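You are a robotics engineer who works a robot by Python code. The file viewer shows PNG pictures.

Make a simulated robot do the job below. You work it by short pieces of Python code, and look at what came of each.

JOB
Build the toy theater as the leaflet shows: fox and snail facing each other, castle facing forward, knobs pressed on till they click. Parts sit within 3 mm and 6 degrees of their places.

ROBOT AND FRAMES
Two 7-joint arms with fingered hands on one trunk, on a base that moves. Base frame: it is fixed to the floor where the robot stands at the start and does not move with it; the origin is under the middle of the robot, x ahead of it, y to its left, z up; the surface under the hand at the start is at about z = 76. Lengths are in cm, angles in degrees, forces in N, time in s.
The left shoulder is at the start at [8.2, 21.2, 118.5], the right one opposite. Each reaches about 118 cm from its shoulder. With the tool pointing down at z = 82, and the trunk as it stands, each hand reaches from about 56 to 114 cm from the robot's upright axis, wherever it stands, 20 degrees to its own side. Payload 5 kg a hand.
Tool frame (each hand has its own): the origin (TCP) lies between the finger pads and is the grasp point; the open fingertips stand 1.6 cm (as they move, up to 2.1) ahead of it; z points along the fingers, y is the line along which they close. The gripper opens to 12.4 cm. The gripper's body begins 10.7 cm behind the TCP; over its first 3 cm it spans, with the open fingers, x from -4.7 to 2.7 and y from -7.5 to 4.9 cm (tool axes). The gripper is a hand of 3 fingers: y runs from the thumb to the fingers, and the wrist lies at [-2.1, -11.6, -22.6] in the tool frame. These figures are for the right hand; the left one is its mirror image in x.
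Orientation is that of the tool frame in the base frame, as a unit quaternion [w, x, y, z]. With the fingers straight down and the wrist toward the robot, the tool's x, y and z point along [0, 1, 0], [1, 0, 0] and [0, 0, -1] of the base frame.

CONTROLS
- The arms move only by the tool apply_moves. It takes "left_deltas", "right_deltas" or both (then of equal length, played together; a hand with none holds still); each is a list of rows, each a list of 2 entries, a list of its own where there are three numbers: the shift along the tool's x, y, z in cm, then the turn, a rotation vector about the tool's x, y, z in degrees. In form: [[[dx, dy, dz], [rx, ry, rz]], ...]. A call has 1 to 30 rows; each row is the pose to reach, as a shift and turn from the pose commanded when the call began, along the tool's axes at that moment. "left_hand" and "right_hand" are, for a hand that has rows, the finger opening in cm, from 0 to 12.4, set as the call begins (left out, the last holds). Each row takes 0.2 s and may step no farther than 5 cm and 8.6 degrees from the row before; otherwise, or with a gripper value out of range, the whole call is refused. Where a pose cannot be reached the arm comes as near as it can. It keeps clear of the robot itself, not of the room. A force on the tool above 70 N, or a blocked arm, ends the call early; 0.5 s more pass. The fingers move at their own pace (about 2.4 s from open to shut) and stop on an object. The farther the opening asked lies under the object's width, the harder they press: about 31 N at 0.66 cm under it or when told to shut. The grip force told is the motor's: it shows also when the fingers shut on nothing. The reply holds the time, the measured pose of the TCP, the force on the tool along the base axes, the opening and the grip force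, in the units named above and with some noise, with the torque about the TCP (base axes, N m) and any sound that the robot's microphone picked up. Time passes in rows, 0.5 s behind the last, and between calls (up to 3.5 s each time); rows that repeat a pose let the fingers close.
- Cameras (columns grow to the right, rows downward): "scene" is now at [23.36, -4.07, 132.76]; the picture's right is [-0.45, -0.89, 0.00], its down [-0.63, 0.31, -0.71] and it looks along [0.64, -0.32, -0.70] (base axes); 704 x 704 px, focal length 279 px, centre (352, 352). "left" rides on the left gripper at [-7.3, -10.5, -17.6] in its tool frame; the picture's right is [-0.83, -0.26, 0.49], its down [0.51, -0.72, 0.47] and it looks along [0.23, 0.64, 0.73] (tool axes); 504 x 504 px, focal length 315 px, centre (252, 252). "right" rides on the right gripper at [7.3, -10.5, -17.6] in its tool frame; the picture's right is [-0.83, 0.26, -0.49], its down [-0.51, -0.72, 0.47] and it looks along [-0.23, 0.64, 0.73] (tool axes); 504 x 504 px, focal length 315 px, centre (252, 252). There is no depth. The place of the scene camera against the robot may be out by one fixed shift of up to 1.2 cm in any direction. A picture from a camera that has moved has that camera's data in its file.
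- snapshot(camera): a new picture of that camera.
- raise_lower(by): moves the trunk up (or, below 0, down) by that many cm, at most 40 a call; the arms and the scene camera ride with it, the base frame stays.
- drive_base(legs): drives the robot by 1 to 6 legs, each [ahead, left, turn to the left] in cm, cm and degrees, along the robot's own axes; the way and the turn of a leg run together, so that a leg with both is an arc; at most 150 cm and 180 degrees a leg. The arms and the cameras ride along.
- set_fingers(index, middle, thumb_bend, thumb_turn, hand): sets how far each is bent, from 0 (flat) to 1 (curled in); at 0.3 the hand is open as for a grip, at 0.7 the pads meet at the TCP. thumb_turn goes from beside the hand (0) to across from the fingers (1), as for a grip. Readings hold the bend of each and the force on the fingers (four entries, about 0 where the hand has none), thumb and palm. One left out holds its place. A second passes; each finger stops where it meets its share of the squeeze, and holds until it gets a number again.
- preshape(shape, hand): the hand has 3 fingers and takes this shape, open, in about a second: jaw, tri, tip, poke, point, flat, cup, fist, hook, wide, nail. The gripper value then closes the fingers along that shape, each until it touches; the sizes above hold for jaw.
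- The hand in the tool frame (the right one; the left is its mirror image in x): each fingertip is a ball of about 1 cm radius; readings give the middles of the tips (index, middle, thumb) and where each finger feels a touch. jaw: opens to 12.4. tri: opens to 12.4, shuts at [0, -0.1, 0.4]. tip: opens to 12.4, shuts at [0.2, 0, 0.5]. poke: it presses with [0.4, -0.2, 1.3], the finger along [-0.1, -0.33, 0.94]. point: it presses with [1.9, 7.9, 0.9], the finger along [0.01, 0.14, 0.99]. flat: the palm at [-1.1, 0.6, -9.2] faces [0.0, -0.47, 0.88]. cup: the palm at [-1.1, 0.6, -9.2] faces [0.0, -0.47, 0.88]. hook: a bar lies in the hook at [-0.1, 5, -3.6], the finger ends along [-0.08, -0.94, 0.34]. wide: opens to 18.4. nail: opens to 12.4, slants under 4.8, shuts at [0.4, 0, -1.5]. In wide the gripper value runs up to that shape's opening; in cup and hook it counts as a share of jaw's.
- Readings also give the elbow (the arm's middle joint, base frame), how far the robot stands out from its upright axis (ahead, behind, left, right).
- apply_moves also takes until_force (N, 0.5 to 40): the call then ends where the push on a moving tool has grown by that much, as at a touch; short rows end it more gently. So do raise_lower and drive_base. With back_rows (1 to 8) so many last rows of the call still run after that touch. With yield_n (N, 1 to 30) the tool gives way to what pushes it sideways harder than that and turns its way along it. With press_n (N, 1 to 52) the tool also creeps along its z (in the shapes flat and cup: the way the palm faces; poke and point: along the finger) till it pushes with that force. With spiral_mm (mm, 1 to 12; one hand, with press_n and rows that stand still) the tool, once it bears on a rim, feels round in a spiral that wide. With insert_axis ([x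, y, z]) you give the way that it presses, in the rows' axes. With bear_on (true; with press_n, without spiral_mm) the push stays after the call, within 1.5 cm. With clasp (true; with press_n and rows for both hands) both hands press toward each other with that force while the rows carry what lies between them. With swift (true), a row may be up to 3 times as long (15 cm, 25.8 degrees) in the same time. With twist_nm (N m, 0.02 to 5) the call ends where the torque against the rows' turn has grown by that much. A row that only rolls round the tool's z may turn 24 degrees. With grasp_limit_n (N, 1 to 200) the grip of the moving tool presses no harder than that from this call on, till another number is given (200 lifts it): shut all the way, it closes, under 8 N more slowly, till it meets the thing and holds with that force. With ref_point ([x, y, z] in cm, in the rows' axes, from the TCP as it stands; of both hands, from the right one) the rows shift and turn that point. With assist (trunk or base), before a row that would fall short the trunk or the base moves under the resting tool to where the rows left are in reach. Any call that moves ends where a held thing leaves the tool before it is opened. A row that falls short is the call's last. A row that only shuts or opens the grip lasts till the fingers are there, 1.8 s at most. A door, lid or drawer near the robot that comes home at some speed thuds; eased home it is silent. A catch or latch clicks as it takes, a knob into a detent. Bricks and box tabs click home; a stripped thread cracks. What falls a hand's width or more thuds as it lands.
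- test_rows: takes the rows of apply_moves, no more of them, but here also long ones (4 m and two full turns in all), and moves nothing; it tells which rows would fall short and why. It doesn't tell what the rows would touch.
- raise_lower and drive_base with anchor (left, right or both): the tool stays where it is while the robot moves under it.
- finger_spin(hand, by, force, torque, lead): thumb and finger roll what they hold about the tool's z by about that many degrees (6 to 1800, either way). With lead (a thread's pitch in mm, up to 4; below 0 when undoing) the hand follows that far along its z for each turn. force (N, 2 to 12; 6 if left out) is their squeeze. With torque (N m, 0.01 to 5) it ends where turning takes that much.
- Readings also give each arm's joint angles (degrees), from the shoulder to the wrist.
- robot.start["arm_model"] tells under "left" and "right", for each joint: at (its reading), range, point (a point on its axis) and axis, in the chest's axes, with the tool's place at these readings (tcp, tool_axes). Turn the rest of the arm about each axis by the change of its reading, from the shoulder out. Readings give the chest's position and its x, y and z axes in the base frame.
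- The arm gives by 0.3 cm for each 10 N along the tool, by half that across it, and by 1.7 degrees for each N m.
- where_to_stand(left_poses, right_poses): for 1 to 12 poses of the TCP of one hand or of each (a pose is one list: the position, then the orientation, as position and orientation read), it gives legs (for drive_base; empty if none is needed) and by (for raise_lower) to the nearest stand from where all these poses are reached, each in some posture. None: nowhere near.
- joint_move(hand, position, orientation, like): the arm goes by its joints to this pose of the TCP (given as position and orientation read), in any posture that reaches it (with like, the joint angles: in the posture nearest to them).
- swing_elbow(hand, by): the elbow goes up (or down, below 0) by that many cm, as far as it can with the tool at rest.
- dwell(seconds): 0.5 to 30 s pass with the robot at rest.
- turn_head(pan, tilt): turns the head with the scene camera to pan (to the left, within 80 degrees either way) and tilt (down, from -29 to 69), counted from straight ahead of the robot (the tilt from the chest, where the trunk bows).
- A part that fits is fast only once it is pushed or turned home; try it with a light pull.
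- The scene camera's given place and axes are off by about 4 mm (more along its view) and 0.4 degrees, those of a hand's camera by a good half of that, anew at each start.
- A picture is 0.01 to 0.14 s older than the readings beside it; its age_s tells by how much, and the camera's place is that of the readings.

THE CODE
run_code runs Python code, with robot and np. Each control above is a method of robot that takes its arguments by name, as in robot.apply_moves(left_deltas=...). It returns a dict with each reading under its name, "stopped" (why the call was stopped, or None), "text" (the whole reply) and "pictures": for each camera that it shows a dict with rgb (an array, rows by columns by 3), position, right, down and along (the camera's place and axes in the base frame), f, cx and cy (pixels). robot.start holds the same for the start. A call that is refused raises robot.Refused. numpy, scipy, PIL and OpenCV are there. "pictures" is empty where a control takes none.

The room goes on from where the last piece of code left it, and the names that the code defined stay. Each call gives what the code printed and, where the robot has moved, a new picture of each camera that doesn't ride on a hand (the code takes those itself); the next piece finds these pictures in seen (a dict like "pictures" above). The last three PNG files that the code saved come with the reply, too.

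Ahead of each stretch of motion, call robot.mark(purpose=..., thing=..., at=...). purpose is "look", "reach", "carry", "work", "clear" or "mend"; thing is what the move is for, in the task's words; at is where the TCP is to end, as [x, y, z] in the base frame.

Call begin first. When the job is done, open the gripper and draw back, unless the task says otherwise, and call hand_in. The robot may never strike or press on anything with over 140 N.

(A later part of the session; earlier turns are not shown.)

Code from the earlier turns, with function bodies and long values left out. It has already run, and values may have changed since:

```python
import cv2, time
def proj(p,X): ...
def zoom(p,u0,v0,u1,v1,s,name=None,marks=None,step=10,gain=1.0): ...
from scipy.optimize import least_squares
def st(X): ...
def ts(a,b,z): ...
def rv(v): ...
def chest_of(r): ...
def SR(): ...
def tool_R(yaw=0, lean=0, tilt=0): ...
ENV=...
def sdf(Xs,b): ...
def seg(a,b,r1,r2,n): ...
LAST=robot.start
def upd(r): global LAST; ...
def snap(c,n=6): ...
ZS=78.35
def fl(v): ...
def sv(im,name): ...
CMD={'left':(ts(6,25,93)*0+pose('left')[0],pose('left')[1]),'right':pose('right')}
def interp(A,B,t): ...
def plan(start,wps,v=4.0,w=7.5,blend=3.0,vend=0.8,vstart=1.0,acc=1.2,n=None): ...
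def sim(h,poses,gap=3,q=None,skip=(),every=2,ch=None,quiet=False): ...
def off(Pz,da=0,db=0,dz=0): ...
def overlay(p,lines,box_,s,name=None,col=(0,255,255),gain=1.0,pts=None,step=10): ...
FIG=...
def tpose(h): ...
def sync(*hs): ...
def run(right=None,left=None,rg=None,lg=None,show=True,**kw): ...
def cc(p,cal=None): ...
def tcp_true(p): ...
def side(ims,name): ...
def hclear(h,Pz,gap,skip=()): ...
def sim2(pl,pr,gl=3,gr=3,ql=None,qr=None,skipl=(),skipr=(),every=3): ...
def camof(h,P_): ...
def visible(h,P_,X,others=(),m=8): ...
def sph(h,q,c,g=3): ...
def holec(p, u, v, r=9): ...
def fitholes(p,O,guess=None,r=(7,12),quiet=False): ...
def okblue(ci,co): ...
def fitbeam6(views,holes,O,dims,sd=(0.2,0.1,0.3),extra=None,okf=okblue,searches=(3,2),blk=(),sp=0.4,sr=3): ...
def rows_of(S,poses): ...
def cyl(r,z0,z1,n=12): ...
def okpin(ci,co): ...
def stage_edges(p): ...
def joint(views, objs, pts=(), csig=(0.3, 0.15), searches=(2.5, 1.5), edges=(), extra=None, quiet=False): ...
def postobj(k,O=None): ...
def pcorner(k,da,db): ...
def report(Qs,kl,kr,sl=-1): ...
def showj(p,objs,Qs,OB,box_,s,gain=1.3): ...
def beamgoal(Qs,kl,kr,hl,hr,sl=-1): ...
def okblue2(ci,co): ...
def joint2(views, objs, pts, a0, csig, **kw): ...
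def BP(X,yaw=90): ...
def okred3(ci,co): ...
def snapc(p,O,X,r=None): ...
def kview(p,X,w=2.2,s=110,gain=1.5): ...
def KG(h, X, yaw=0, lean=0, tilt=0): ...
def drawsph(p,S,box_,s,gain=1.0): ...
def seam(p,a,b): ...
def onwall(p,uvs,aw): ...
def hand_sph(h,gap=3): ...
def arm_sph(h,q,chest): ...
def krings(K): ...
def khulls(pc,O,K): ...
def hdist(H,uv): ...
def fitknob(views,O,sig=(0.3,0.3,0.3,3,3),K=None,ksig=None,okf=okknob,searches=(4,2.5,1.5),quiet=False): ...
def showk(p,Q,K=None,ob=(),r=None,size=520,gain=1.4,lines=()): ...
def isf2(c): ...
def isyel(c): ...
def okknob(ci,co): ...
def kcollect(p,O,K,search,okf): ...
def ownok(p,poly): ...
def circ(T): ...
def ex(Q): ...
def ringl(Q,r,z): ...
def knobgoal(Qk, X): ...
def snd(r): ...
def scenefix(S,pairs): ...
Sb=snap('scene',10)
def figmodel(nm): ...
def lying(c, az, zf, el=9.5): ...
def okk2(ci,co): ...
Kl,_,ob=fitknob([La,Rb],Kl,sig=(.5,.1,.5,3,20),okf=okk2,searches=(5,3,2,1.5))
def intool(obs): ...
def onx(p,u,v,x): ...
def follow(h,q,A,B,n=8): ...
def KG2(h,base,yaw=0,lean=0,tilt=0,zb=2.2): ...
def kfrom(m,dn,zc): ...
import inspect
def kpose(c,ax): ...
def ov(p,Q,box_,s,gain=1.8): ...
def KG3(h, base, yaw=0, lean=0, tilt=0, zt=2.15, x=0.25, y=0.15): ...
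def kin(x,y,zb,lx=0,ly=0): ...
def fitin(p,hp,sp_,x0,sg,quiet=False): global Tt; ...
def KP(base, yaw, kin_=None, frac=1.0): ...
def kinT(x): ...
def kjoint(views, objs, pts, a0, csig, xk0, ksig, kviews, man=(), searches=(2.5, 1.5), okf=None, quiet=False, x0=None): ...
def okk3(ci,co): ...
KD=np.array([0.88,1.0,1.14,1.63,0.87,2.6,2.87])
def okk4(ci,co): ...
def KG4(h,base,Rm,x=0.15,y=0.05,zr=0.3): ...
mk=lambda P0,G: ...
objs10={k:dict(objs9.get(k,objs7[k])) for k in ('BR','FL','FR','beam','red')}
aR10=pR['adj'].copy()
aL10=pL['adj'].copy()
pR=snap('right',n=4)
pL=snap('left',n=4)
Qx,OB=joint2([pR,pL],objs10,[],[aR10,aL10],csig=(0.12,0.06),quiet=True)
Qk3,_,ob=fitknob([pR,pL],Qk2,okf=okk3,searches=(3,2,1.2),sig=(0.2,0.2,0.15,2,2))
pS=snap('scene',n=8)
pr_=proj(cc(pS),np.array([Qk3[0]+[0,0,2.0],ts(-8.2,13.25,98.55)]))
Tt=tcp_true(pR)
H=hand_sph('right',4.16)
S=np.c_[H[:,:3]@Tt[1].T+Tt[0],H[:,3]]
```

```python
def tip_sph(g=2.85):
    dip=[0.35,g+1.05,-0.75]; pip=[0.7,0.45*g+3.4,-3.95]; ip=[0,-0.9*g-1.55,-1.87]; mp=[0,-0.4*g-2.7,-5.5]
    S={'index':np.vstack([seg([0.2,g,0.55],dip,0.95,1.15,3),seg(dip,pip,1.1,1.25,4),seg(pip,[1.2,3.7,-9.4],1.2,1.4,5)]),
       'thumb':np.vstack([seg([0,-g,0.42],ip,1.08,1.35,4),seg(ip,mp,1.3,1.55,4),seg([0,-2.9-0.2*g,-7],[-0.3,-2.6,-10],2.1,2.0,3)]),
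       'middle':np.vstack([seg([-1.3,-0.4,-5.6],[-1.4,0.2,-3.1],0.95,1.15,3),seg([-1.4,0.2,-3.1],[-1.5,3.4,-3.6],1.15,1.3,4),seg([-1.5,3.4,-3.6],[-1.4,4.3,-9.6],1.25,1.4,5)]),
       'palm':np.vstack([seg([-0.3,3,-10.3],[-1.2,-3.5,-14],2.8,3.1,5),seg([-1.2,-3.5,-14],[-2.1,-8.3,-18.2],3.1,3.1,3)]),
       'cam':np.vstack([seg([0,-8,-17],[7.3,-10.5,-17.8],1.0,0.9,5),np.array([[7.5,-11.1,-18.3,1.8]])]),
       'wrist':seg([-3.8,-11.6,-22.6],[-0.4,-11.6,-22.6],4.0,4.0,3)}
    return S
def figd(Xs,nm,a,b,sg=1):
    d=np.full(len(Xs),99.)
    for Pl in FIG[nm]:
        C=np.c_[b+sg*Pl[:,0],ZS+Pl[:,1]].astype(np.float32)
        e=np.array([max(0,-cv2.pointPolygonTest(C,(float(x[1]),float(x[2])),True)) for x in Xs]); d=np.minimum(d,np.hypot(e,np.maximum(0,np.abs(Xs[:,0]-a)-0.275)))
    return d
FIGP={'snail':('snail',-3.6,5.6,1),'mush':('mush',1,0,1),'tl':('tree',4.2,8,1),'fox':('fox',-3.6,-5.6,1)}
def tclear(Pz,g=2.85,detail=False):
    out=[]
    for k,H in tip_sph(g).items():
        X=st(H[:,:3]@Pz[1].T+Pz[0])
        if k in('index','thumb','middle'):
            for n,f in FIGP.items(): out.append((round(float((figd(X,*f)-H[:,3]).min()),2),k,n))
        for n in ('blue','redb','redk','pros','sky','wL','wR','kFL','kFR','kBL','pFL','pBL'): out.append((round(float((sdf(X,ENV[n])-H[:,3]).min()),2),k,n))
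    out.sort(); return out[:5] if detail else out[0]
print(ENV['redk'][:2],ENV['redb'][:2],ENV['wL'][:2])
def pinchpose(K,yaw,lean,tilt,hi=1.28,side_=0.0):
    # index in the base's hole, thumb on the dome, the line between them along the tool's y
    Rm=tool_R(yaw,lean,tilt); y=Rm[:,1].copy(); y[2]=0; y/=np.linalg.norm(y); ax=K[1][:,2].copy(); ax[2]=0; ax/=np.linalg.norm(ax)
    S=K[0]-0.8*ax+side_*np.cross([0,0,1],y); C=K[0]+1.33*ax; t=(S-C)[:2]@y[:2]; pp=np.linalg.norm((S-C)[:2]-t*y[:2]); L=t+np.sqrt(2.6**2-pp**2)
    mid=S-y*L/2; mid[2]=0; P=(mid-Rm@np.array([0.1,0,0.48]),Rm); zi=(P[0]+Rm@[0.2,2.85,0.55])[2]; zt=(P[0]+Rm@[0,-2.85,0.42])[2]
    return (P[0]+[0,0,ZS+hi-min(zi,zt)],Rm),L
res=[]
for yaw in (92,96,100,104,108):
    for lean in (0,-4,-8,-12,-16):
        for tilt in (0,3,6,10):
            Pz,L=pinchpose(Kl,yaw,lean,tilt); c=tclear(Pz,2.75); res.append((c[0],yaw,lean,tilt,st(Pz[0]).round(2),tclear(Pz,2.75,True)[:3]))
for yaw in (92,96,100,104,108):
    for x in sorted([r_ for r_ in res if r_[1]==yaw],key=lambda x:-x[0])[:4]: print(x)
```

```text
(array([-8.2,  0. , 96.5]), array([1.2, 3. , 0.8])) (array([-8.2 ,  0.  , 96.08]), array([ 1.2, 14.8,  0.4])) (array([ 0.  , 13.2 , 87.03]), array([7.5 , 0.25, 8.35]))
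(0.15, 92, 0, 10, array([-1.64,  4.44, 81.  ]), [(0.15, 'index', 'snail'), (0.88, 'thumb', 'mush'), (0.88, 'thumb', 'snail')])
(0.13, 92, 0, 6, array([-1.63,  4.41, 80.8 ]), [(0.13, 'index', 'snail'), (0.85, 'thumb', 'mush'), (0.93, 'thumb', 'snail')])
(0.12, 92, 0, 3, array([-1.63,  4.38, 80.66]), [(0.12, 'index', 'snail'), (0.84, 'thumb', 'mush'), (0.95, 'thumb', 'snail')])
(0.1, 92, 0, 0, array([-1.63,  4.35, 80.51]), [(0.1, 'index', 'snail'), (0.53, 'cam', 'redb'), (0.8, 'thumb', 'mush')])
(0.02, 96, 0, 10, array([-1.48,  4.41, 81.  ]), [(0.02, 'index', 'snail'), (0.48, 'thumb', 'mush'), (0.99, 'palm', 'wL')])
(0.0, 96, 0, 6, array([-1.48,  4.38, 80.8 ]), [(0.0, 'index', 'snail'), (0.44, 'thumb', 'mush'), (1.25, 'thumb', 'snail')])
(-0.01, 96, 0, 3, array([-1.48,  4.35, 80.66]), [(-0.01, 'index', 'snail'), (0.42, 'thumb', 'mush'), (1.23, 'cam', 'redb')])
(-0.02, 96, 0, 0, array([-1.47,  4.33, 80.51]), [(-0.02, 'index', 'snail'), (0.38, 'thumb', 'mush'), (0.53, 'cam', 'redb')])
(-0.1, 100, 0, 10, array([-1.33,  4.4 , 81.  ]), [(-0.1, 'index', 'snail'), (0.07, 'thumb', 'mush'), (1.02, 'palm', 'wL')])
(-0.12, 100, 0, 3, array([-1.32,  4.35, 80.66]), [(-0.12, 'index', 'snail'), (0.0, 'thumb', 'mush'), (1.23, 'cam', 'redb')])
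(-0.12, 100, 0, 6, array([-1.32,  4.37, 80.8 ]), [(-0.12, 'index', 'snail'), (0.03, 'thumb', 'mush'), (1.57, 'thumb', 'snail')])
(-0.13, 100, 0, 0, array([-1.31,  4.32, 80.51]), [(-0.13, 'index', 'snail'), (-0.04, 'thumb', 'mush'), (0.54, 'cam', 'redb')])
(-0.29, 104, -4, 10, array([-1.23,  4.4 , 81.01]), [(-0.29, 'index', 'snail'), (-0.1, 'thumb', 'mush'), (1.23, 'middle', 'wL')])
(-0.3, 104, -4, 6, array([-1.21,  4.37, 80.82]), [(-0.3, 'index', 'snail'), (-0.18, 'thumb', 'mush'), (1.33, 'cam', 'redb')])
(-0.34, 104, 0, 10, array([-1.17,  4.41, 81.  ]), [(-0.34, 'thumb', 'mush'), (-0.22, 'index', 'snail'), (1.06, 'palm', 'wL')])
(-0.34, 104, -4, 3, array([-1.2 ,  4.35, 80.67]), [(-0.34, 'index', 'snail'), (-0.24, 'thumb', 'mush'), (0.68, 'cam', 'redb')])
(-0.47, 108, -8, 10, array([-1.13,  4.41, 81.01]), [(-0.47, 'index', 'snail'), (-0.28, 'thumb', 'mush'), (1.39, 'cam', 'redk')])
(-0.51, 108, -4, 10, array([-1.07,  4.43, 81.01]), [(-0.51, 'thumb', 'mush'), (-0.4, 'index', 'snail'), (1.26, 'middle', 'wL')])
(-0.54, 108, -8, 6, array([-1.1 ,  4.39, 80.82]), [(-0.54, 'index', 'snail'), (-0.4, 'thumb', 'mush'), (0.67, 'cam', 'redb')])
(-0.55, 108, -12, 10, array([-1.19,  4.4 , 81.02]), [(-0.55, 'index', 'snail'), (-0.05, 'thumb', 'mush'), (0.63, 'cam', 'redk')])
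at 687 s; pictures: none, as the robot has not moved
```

```python
sync(); ch=chest_of(LAST)
GA,L=pinchpose(Kl,98,0,3,hi=1.22,side_=-0.3); print(st(GA[0]),L,tclear(GA,2.75,True))
GA2,L=pinchpose(Kl,98,0,3,hi=1.22,side_=0.3); print(st(GA2[0]),L,tclear(GA2,2.75,True))
HA=off(GA,dz=7)
P0=CMD['right']; U=(ts(-7.6,-11.5,103.5),tool_R(70))
p1=plan(P0,[off(P0,dz=3.2),U],v=2.5,vstart=0.6,vend=0.8,blend=1.2)
p2=plan(U,[(ts(-1.4,3.5,104),tool_R(96,0,3)),off(HA,dz=8),HA],v=3.0,vstart=0.8,acc=0.9,vend=0.5,blend=[4,2])
ql,qr=sim2([CMD['left']],p1+p2,gl=3.8,gr=3.7,skipr=('table','kFR','pFR','redb'),every=2)
print([tclear(p) for p in p2[5:]]); print([hclear('right',p,4.2) for p in p1])
q=sim('right',[off(GA,dz=d) for d in (7,5,3,1,0)],q=qr,gap=3.7,skip=('stage','snail','mush'),every=1)
print(proj(camof('right',HA),Kl[0]+Kl[1]@[0,0,1.5]))
```

```text
[-1.1   4.36 80.6 ] 4.633839089525063 [(-0.09, 'thumb', 'mush'), (0.23, 'index', 'snail'), (1.17, 'cam', 'redb'), (1.49, 'middle', 'mush'), (1.71, 'thumb', 'snail')]
[-1.7   4.35 80.6 ] 4.495154401951667 [(-0.35, 'index', 'snail'), (0.51, 'thumb', 'mush'), (1.16, 'thumb', 'snail'), (1.17, 'cam', 'redb'), (1.61, 'middle', 'snail')]
0 L [ -7.  21. 110.] [ 125.   70. -121.  122.  -91.   37. -150.] (8.5, 'leaflet') R [ -8. -13. 100.] [ 114.   55. -121.  119.   87.  -31.   -3.] (2.4, 'pros') hh 25.6
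2 L [ -7.  21. 110.] [ 125.   70. -121.  122.  -91.   37. -150.] (8.5, 'leaflet') R [ -8. -12. 103.] [ 116.   55. -119.  118.   94.  -34.   -9.] (5.7, 'pros') hh 24.2
4 L [ -7.  21. 110.] [ 125.   70. -121.  122.  -91.   37. -150.] (8.5, 'leaflet') R [ -7. -10. 104.] [ 116.   52. -117.  116.   99.  -35.  -15.] (6.2, 'redk') hh 22.3
6 L [ -7.  21. 110.] [ 125.   70. -121.  122.  -91.   37. -150.] (8.5, 'leaflet') R [ -5.  -6. 104.] [ 113.   46. -114.  111.  105.  -38.  -24.] (4.9, 'redk') hh 17.7
8 L [ -7.  21. 110.] [ 125.   70. -121.  122.  -91.   37. -150.] (8.5, 'leaflet') R [ -3.  -1. 104.] [ 111.   38. -110.  104.  112.  -43.  -35.] (5.6, 'redk') hh 12.3
10 L [ -7.  21. 110.] [ 125.   70. -121.  122.  -91.   37. -150.] (8.5, 'leaflet') R [ -1.   4. 102.] [ 107.   31. -107.   96.  115.  -47.  -44.] (5.6, 'redk') hh 7.9
12 L [ -7.  21. 110.] [ 125.   70. -121.  122.  -91.   37. -150.] (8.5, 'leaflet') R [-1.  4. 96.] [ 102.   29. -108.   92.  114.  -45.  -48.] (3.1, 'wL') hh 9.1
14 L [ -7.  21. 110.] [ 125.   70. -121.  122.  -91.   37. -150.] (8.5, 'leaflet') R [-1.  4. 91.] [  99.   28. -109.   90.  113.  -43.  -50.] (2.5, 'wL') hh 11.6
16 L [ -7.  21. 110.] [ 125.   70. -121.  122.  -91.   37. -150.] (8.5, 'leaflet') R [-1.  4. 88.] [  97.   27. -110.   88.  113.  -42.  -52.] (2.4, 'wL') hh 13.7
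17 L [ -7.  21. 110.] [ 125.   70. -121.  122.  -91.   37. -150.] (8.5, 'leaflet') R [-1.  4. 88.] [  96.   27. -110.   88.  113.  -41.  -52.] (2.0, 'mush') hh 14.2
rows 18 min hh 7.9 L (8.5, 'leaflet') R (2.0, 'mush') err 0.0
[(6.4, 'index', 'redk'), (5.82, 'index', 'redb'), (4.53, 'index', 'redb'), (3.81, 'index', 'wL'), (2.95, 'index', 'wL'), (2.6, 'index', 'wL'), (2.6, 'index', 'wL'), (2.6, 'index', 'wL'), (2.33, 'thumb', 'mush')]
[(0.7, 'kFR'), (1.1, 'kFR'), (1.8, 'kFR'), (2.4, 'kFR')]
    0 [-1.1   4.36 87.6 ] [  96.   27. -110.   88.  113.  -41.  -52.] 0.0 [(2.4, 'wL'), (9.9, 'blue')]
    1 [-1.1   4.36 85.6 ] [  95.   26. -110.   86.  113.  -41.  -53.] 0.0 [(2.4, 'wL'), (8.0, 'blue')]
    2 [-1.1   4.36 83.6 ] [  93.   26. -110.   85.  112.  -40.  -54.] 0.0 [(2.4, 'wL'), (6.1, 'blue')]
    3 [-1.1   4.36 81.6 ] [  91.   25. -110.   83.  112.  -39.  -56.] 0.0 [(2.2, 'redb'), (4.2, 'blue')]
    4 [-1.1   4.36 80.6 ] [  91.   25. -110.   82.  112.  -39.  -56.] 0.0 [(1.2, 'redb'), (3.3, 'blue')]
sim right 5 rows hand (1.2, 'redb', 4) arm (3.3, 'blue', 4) err 0.0 margin 37 q [  91.   25. -110.   82.  112.  -39.  -56.]
[213.23 342.54]
at 687 s; pictures: none, as the robot has not moved
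```

```python
robot.mark(purpose='clear',thing='yellow knob',at=fl(U[0]))
r=run(right=p1,show=False); print(r['stopped'],st(CMD['right'][0]))
robot.mark(purpose='mend',thing='yellow knob',at=fl(GA[0]))
r=upd(robot.preshape(shape='tip',hand='right')); sync('right')
p2=plan(CMD['right'],[(ts(-1.4,3.5,104),tool_R(96,0,3)),off(HA,dz=8),HA],v=2.8,vstart=0.6,acc=0.7,vend=0.5,blend=[4,2])
print(len(p2),[round(st(p[0])[2]) for p in p2])
r=run(right=p2,rg=3.7)
pR=snap('right'); pL=snap('left')
side([zoom(pL,280,180,420,340,5,gain=1.5,step=10),zoom(pR,150,250,310,410,5,gain=1.6,step=10)],'j.png')
side([pL['rgb'],pR['rgb']],'l.png')
```

```text
None [ -7.46 -11.26 103.52]
15 [103, 104, 104, 104, 104, 104, 103, 100, 98, 95, 93, 91, 89, 88, 88]
right at [-1.12  4.54 87.73] err [-0.03  0.18  0.13] rot [-0.11 -0.31 -0.09]
t 692.2 stopped: None
  right F [-0.4  0.3  0.8] T [ 0.03 -0.02 -0.01] gap 3.28 grip 0.1 [0.1, 0.1, 0.0, 0.0, 0.0, 0.0] tips [[0.12, 2.79, 0.65], [-1.32, -0.45, -5.71], [0.01, -2.9, 0.45]] touch None
     q [95.8, 26.9, -109.5, 88.0, 111.8, -41.3, -51.5] [(2.2, 'mush'), (10.2, 'blue')]
at 692 s; pictures: scene, j.png, l.png
```

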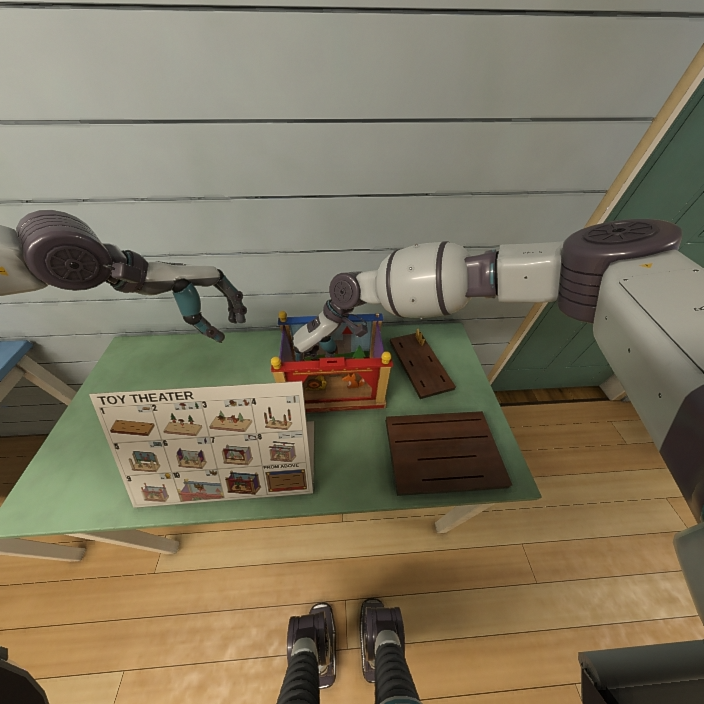

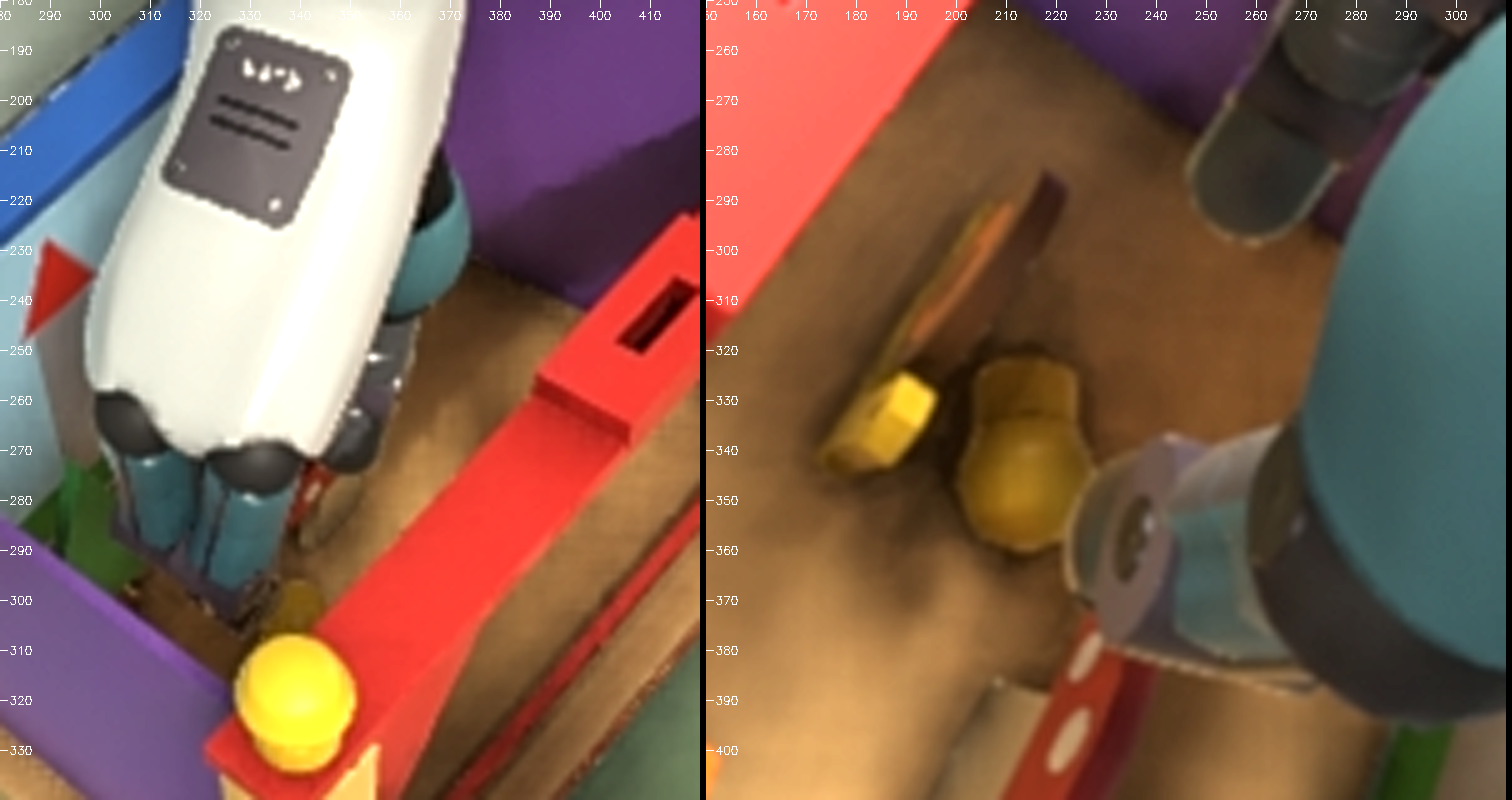

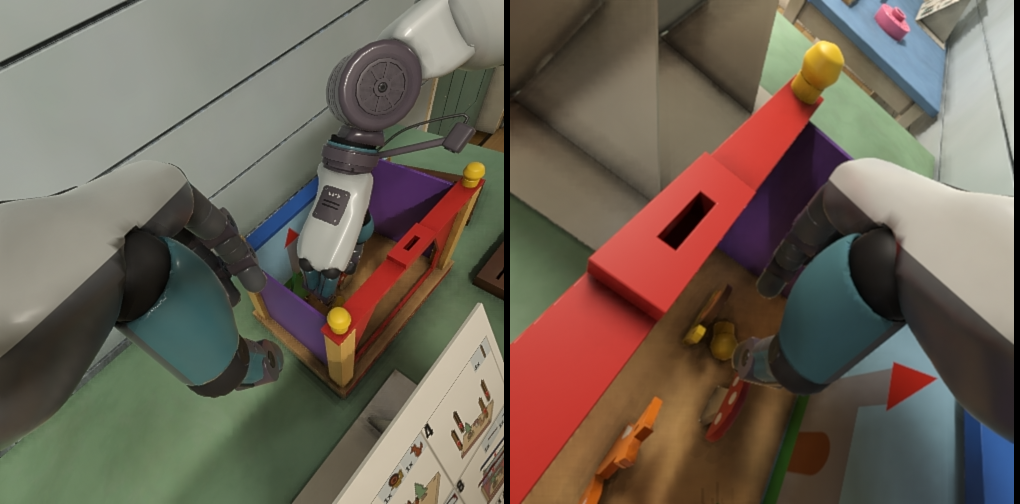

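```python
objs11={k:dict(objs10[k]) for k in ('FL','FR','beam','red')}
objs11['red']['O']=Qx['red']; objs11['beam']['O']=Qx['beam']
Q11,OB=joint2([pR,pL],objs11,[],[aR10,aL10],csig=(0.15,0.1),searches=(6,4,2.5,1.5))
def figpose(a,b): return (ts(a,b,ZS),SR()@rv([0,0,90]))
ln=[]
for n,(nm,a,b,sg) in FIGP.items():
    if n=='fox': continue
    for Pl in FIG[nm]:
        for da in (-0.275,0.275): ln.append([ts(a+da,b+sg*p[0],ZS+p[1]) for p in list(Pl)+[Pl[0]]])
im=overlay(pR,ln,(150,270,290,440),6,gain=1.7); pc=cc(pR)
for H in khulls(pc,Kl,KD): cv2.polylines(im,[np.round(((H-[150,270])*6-0.5)*16).astype(np.int32)],True,(255,0,255),1,cv2.LINE_AA,4)
side([im,showj(pR,objs11,Q11,OB,np.array((0,0,504,504)),2)],'j.png')
sv(zoom(pR,190,310,240,370,16,gain=2.2,step=5),'z.png')
```

```text
edges [('r', 'red', 109), ('l', 'FL', 16), ('l', 'FR', 16), ('l', 'beam', 23), ('l', 'red', 96)]
pts 
right adj [-0.05  0.05 -0.1 ] [-0.06 -0.   -0.03]
left adj [-0.01  0.04  0.04] [ 0.01 -0.03  0.02]
at 692 s; pictures: j.png, z.png
```

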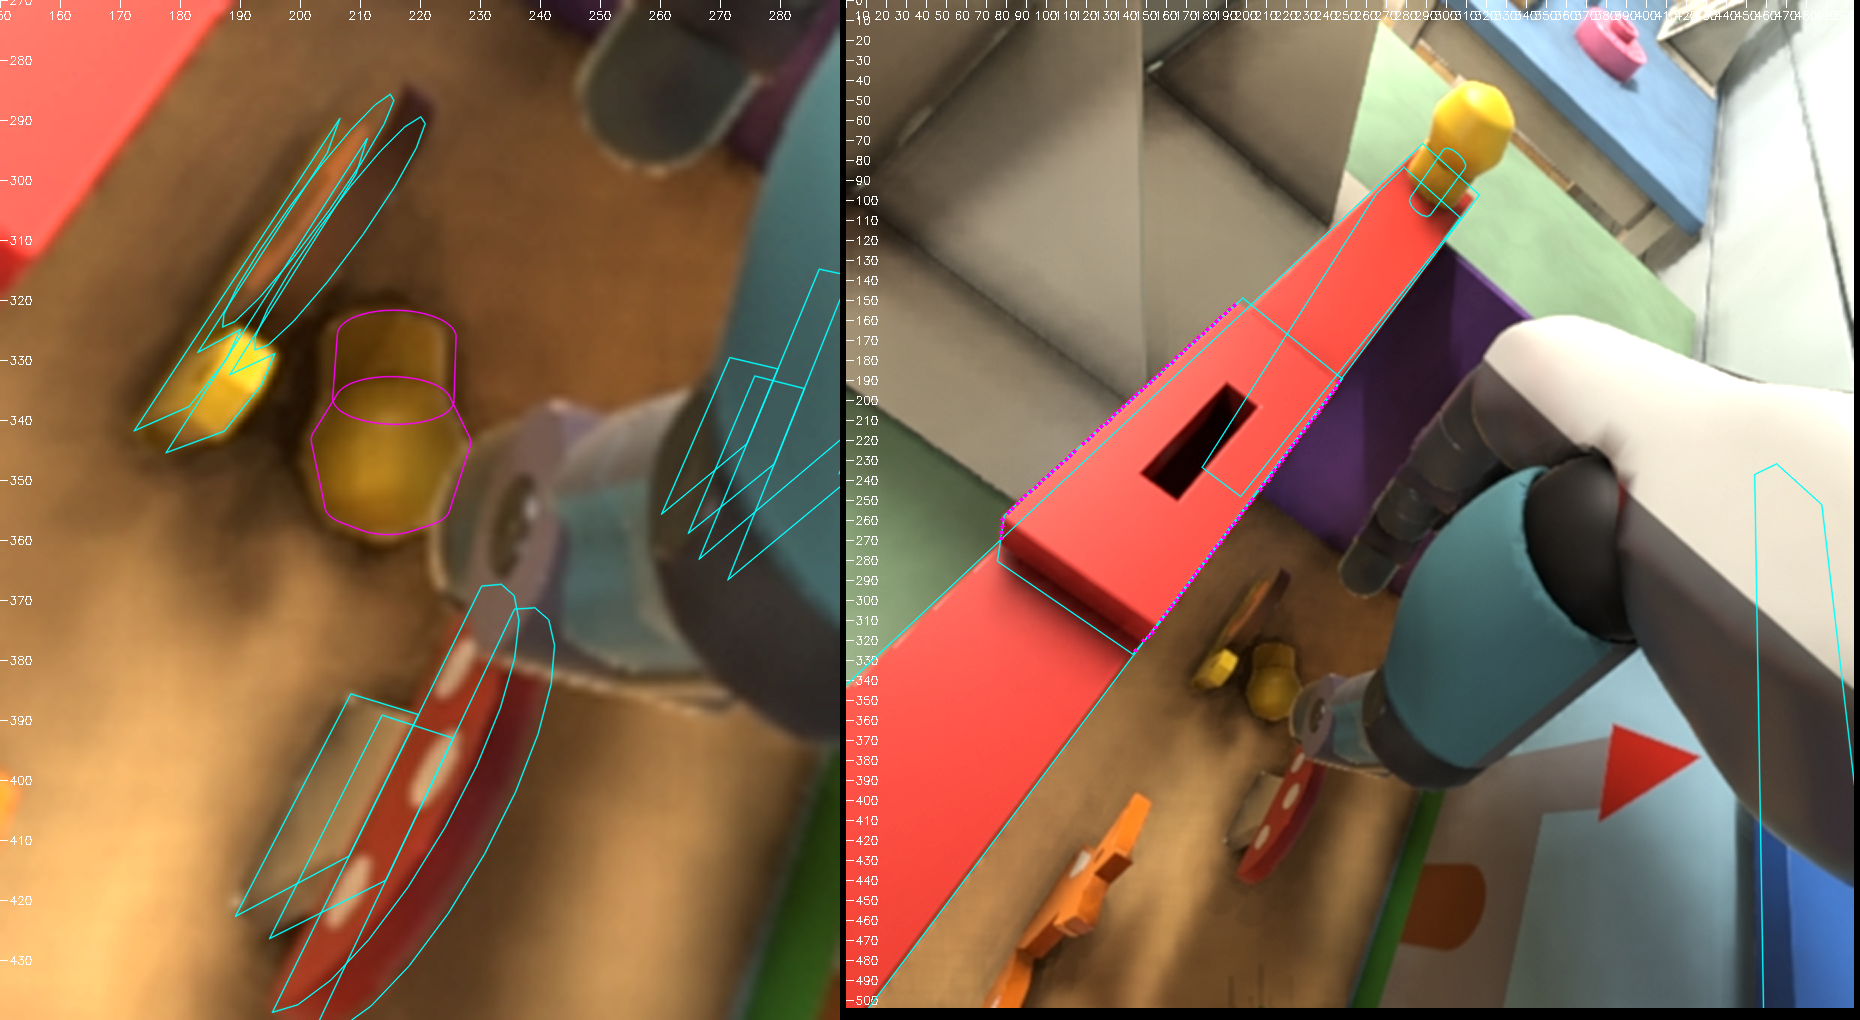

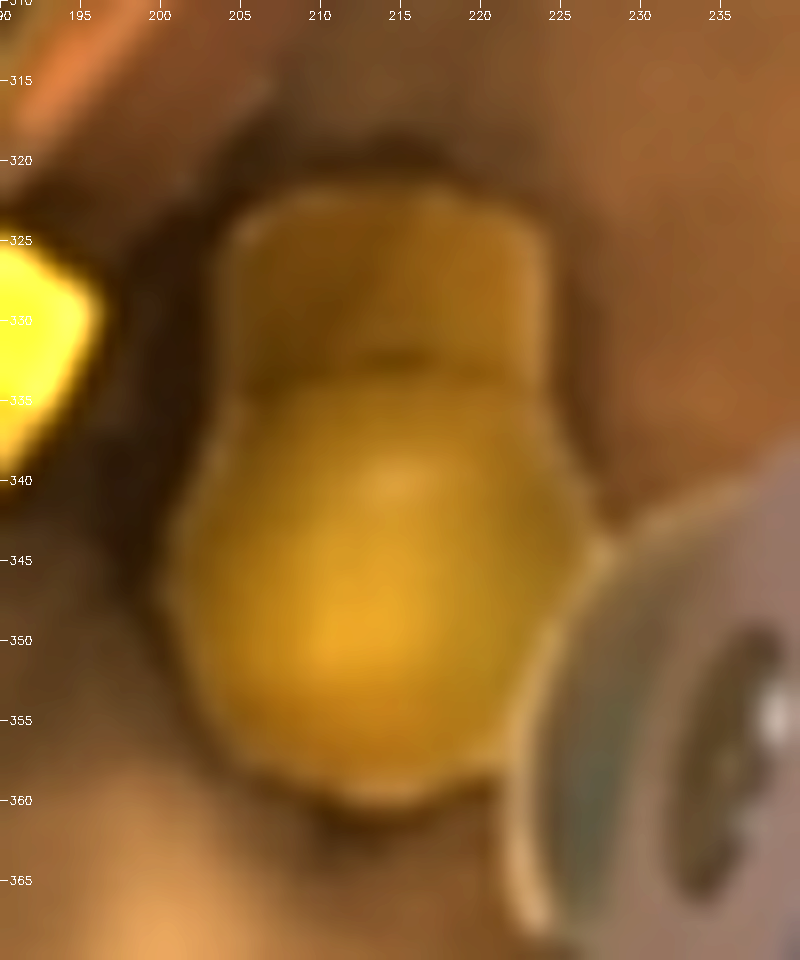

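```python
def fitlying(obs,x0,zf):
    def mk(x): return lying(x[:2],x[2],zf-0.02,el=9.0)
    def res(x): 
        r=[]
        for p,hp_,sp2 in obs:
            Hs=khulls(cc(p),mk(x),KD); r+=[hdist(Hs[1],np.array(hp_,float))/0.5]+([hdist(Hs[0],np.array(sp2,float))/0.5] if len(sp2) else [])
        return np.concatenate(r)
    h=np.array([0.02,0.02,0.7]); jac=lambda x: np.stack([(res(x+h[i]*np.eye(3)[i])-res(x-h[i]*np.eye(3)[i]))/(2*h[i]) for i in range(3)],1)
    so=least_squares(res,np.array(x0,float),jac=jac,x_scale=[0.1,0.1,3]); K=mk(so.x); print('lying',so.x,'rms',round(0.5*so.fun.std(),2),'base',st(K[0]),'top',st(K[0]+K[1]@[0,0,2.87])); return K
hA=[(202.3,339),(200.3,345),(201,350),(203,355),(205.5,358.2),(210,359.8),(214,360.6),(219,359.2),(225.5,338.5),(227,343)]
sA=[(203.5,333),(203.5,327),(205,323.8),(209,321.8),(214,321.2),(219,322),(223,323.6),(224.2,327),(224.2,333)]
Kl2=fitlying([(pR,hA,sA)],[-0.8,4.3,-66],ZS)
FIGP['snail']=('snail',-3.5,5.6,1); FIGP['mush']=('mush',0.95,0,1)
for yaw in (94,97,100,103):
  for lean in (-3,0,2):
    for sd in (-0.2,-0.35):
        G,L=pinchpose(Kl2,yaw,lean,2.5,hi=1.22,side_=sd); print(yaw,lean,sd,st(G[0]),round(L,2),tclear(G,2.8,True)[:3])
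sv(showk(pR,Kl2,size=700,gain=1.8),'z.png')
```

```text
lying [ -0.89   4.25 -64.21] rms 0.32 base [-1.62  5.76 79.54] top [-0.38  3.21 79.99]
94 -3 -0.2 [-1.54  4.27 80.58] 4.51 [(-0.07, 'index', 'snail'), (0.65, 'cam', 'redb'), (0.7, 'thumb', 'mush')]
94 -3 -0.35 [-1.39  4.27 80.58] 4.54 [(0.07, 'index', 'snail'), (0.54, 'thumb', 'mush'), (0.65, 'cam', 'redb')]
94 0 -0.2 [-1.51  4.27 80.57] 4.51 [(-0.01, 'index', 'snail'), (0.53, 'thumb', 'mush'), (1.06, 'cam', 'redb')]
94 0 -0.35 [-1.36  4.27 80.57] 4.54 [(0.13, 'index', 'snail'), (0.38, 'thumb', 'mush'), (1.06, 'cam', 'redb')]
94 2 -0.2 [-1.49  4.27 80.57] 4.51 [(0.03, 'index', 'snail'), (0.4, 'thumb', 'mush'), (1.15, 'thumb', 'snail')]
94 2 -0.35 [-1.34  4.27 80.57] 4.54 [(0.17, 'index', 'snail'), (0.25, 'thumb', 'mush'), (1.28, 'thumb', 'snail')]
97 -3 -0.2 [-1.42  4.27 80.58] 4.57 [(-0.16, 'index', 'snail'), (0.37, 'thumb', 'mush'), (0.65, 'cam', 'redb')]
97 -3 -0.35 [-1.27  4.27 80.58] 4.59 [(-0.02, 'index', 'snail'), (0.22, 'thumb', 'mush'), (0.65, 'cam', 'redb')]
97 0 -0.2 [-1.39  4.27 80.57] 4.57 [(-0.1, 'index', 'snail'), (0.21, 'thumb', 'mush'), (1.06, 'cam', 'redb')]
97 0 -0.35 [-1.24  4.28 80.57] 4.59 [(0.04, 'index', 'snail'), (0.06, 'thumb', 'mush'), (1.06, 'cam', 'redb')]
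97 2 -0.2 [-1.37  4.27 80.57] 4.57 [(-0.06, 'index', 'snail'), (0.08, 'thumb', 'mush'), (1.3, 'cam', 'redb')]
97 2 -0.35 [-1.22  4.28 80.57] 4.6 [(-0.07, 'thumb', 'mush'), (0.09, 'index', 'snail'), (1.31, 'cam', 'redb')]
100 -3 -0.2 [-1.3   4.27 80.58] 4.62 [(-0.25, 'index', 'snail'), (0.04, 'thumb', 'mush'), (0.65, 'cam', 'redb')]
100 -3 -0.35 [-1.15  4.29 80.58] 4.64 [(-0.12, 'index', 'snail'), (-0.11, 'thumb', 'mush'), (0.65, 'cam', 'redb')]
100 0 -0.2 [-1.27  4.28 80.57] 4.62 [(-0.19, 'index', 'snail'), (-0.1, 'thumb', 'mush'), (1.06, 'cam', 'redb')]
100 0 -0.35 [-1.12  4.3  80.57] 4.64 [(-0.25, 'thumb', 'mush'), (-0.04, 'index', 'snail'), (1.07, 'cam', 'redb')]
100 2 -0.2 [-1.25  4.28 80.57] 4.62 [(-0.24, 'thumb', 'mush'), (-0.15, 'index', 'snail'), (1.4, 'cam', 'redb')]
100 2 -0.35 [-1.1   4.3  80.57] 4.64 [(-0.38, 'thumb', 'mush'), (0.0, 'index', 'snail'), (1.42, 'middle', 'mush')]
103 -3 -0.2 [-1.18  4.29 80.58] 4.66 [(-0.35, 'index', 'snail'), (-0.28, 'thumb', 'mush'), (0.65, 'cam', 'redb')]
103 -3 -0.35 [-1.04  4.32 80.58] 4.67 [(-0.43, 'thumb', 'mush'), (-0.22, 'index', 'snail'), (0.65, 'cam', 'redb')]
103 0 -0.2 [-1.15  4.3  80.57] 4.66 [(-0.42, 'thumb', 'mush'), (-0.27, 'index', 'snail'), (1.18, 'cam', 'redb')]
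103 0 -0.35 [-1.01  4.33 80.57] 4.67 [(-0.57, 'thumb', 'mush'), (-0.12, 'index', 'snail'), (1.23, 'cam', 'redb')]
103 2 -0.2 [-1.13  4.3  80.57] 4.66 [(-0.55, 'thumb', 'mush'), (-0.23, 'index', 'snail'), (1.45, 'palm', 'blue')]
103 2 -0.35 [-0.99  4.33 80.57] 4.68 [(-0.7, 'thumb', 'mush'), (-0.08, 'index', 'snail'), (1.33, 'palm', 'blue')]
at 692 s; pictures: z.png
```

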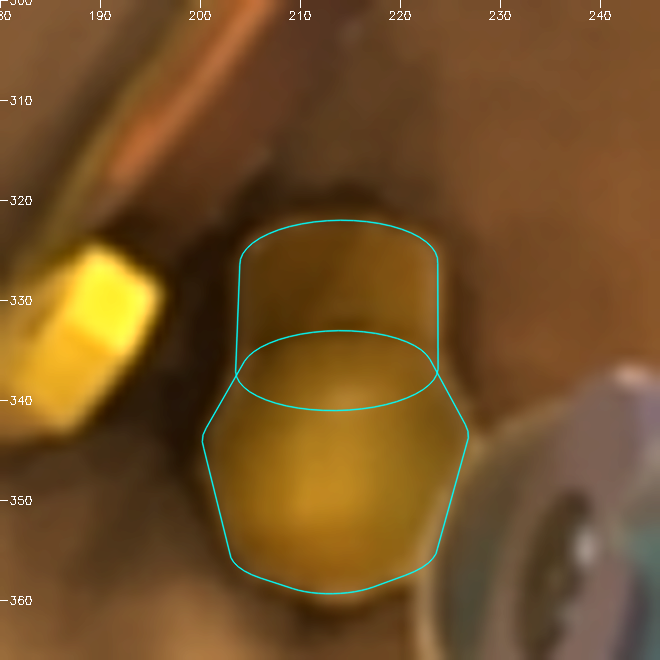

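```python
KPROF=np.array([[0,0],[0.88,0],[0.88,1.0],[1.14,1.63],[0.87,2.6],[0.48,2.8],[0,2.87]],np.float32)
def kdist(K,X):
    Y=(np.atleast_2d(X)-K[0])@K[1]; C=np.vstack([KPROF,KPROF[-2:0:-1]*[-1,1]]).astype(np.float32)
    return np.array([-cv2.pointPolygonTest(C,(float(np.hypot(y[0],y[1])),float(y[2])),True) for y in Y])
GA,L=pinchpose(Kl2,94.5,0,2.5,hi=1.25,side_=-0.42)
for dy in (0,0.1,0.2,0.3):
    G=(GA[0]+GA[1]@[0,dy,0]*[1,1,0],GA[1]); o=[]
    for t,r_ in (([0.12,2.79,0.6],0.95),([0.01,-2.9,0.45],1.08)):
        o.append(round(min(kdist(Kl2,G[0]+G[1]@np.array(t)+[0,0,d])[0]-r_ for d in np.arange(0,3,0.1)),2))
    print(dy,st(G[0]),o,min(tclear(off(G,dz=d),2.85) for d in (0,1,2,3,4)),tclear(G,2.85,True)[:3])
Tt=tcp_true(pR); print('now',st(Tt[0]),st(tpose('right')[0]))
H=tip_sph(2.85); S=np.vstack([np.c_[h[:,:3]@Tt[1].T+Tt[0],h[:,3]] for h in H.values()])
pS=snap('scene',n=4); pS['adj']=Sb['adj']
side([drawsph(pL,S,np.array((280,20,504,330)),3,gain=1.3),drawsph(pS,S,np.array((280,260,400,380)),7,gain=1.3)],'j.png')
```

```text
0 [-1.27  4.27 80.6 ] [np.float64(0.06), np.float64(0.65)] (0.19, 'index', 'snail') [(0.19, 'index', 'snail'), (0.26, 'thumb', 'mush'), (1.09, 'cam', 'redb')]
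0.1 [-1.28  4.37 80.6 ] [np.float64(0.16), np.float64(0.55)] (0.21, 'index', 'snail') [(0.21, 'index', 'snail'), (0.27, 'thumb', 'mush'), (1.09, 'cam', 'redb')]
0.2 [-1.29  4.47 80.6 ] [np.float64(0.25), np.float64(0.46)] (0.24, 'index', 'snail') [(0.24, 'index', 'snail'), (0.27, 'thumb', 'mush'), (1.09, 'cam', 'redb')]
0.3 [-1.29  4.57 80.6 ] [np.float64(0.35), np.float64(0.36)] (0.27, 'index', 'snail') [(0.27, 'index', 'snail'), (0.28, 'thumb', 'mush'), (1.09, 'cam', 'redb')]
now [-1.23  4.48 87.54] [-1.12  4.54 87.73]
at 692 s; pictures: j.png
```

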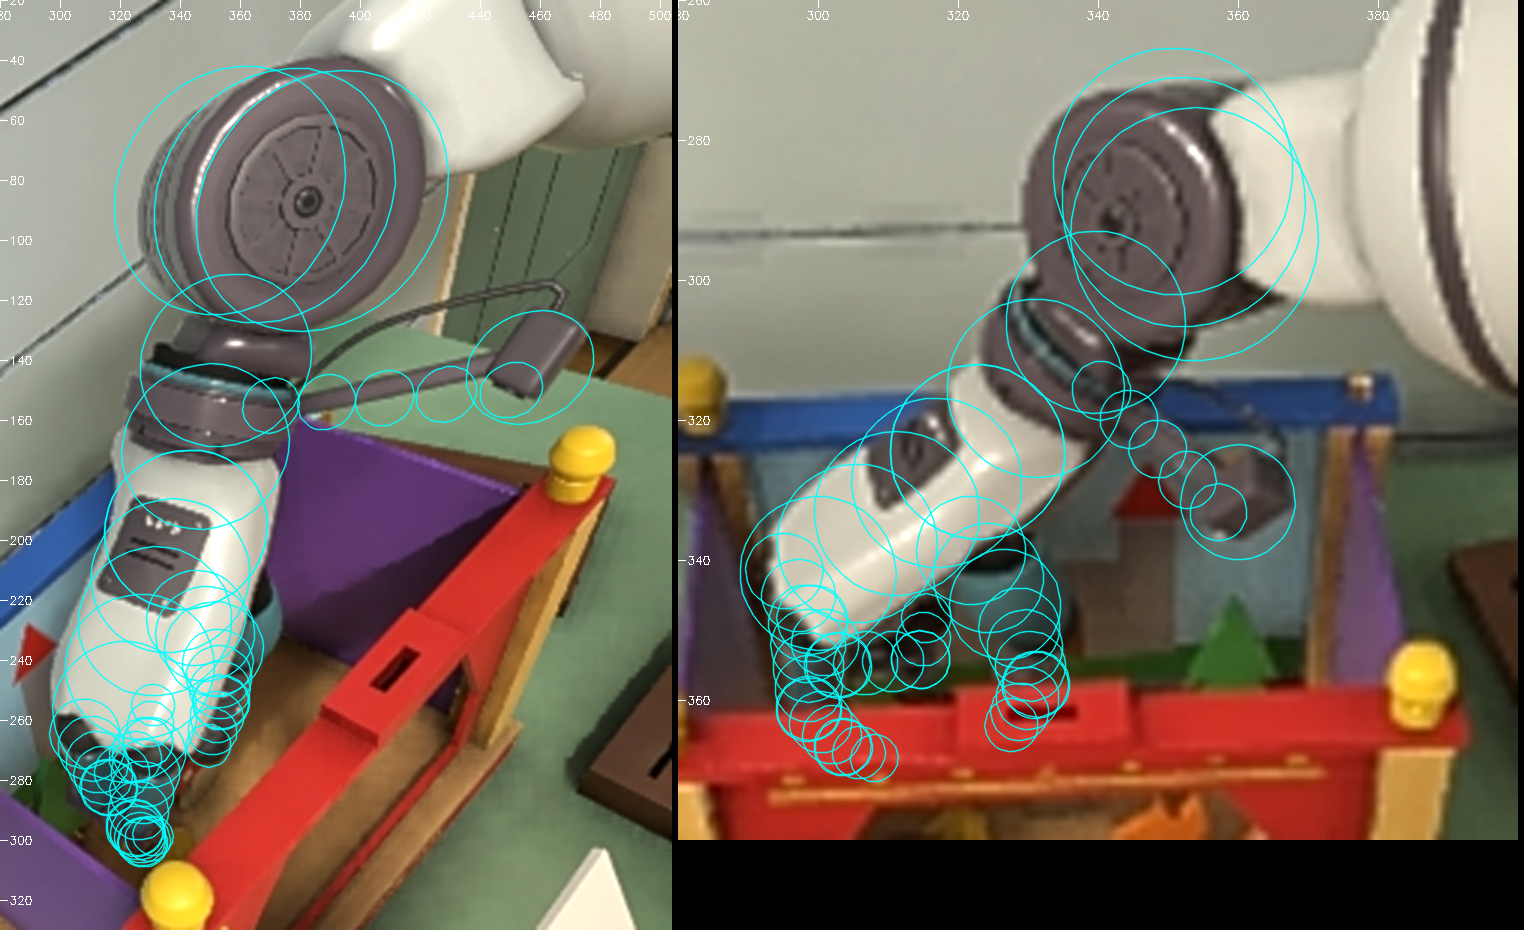

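```python
aR11=pR['adj'].copy(); pRA=pR; OFFA=Tt[0]-tpose('right')[0]
GA=(GA[0]+GA[1]@[0,0.28,0]*[1,1,0],GA[1]); CMD['right']=Tt
H2=off(GA,dz=2.7)
ps=[interp(Tt,H2,t) for t in (0.15,0.4,0.65,0.85,0.96,1,1)]
r=run(right=ps,until_force=2.0)
pR=snap('right'); pL=snap('left',n=3); pR['adj']=aR11; Tt=tcp_true(pR); print('true',st(Tt[0]),'goal',st(GA[0]))
im=overlay(pR,ln,(160,250,320,420),6,gain=1.7); pc=cc(pR)
for H in khulls(pc,Kl2,KD): cv2.polylines(im,[np.round(((H-[160,250])*6-0.5)*16).astype(np.int32)],True,(255,0,255),1,cv2.LINE_AA,4)
side([im,zoom(pL,300,100,504,340,4,gain=1.3,step=20)],'j.png')
```

```text
right at [-1.08  4.4  83.7 ] err [ 0.22 -0.15  0.4 ] rot [-0.1  -0.08  0.23]
t 694.4 stopped: None
  right F [-0.91  0.26  0.3 ] T [ 0.    0.   -0.01] gap 3.28 grip 0.1 [0.0, 0.0, 0.1, 0.1, 0.0, 0.0] tips [[0.12, 2.79, 0.65], [-1.32, -0.45, -5.71], [0.01, -2.9, 0.45]] touch None
     q [93.2, 26.1, -111.0, 85.8, 111.0, -37.4, -50.5] [(-0.0, 'snail'), (6.3, 'blue')]
true [-1.18  4.34 83.51] goal [-1.29  4.55 80.6 ]
at 694 s; pictures: scene, j.png
```

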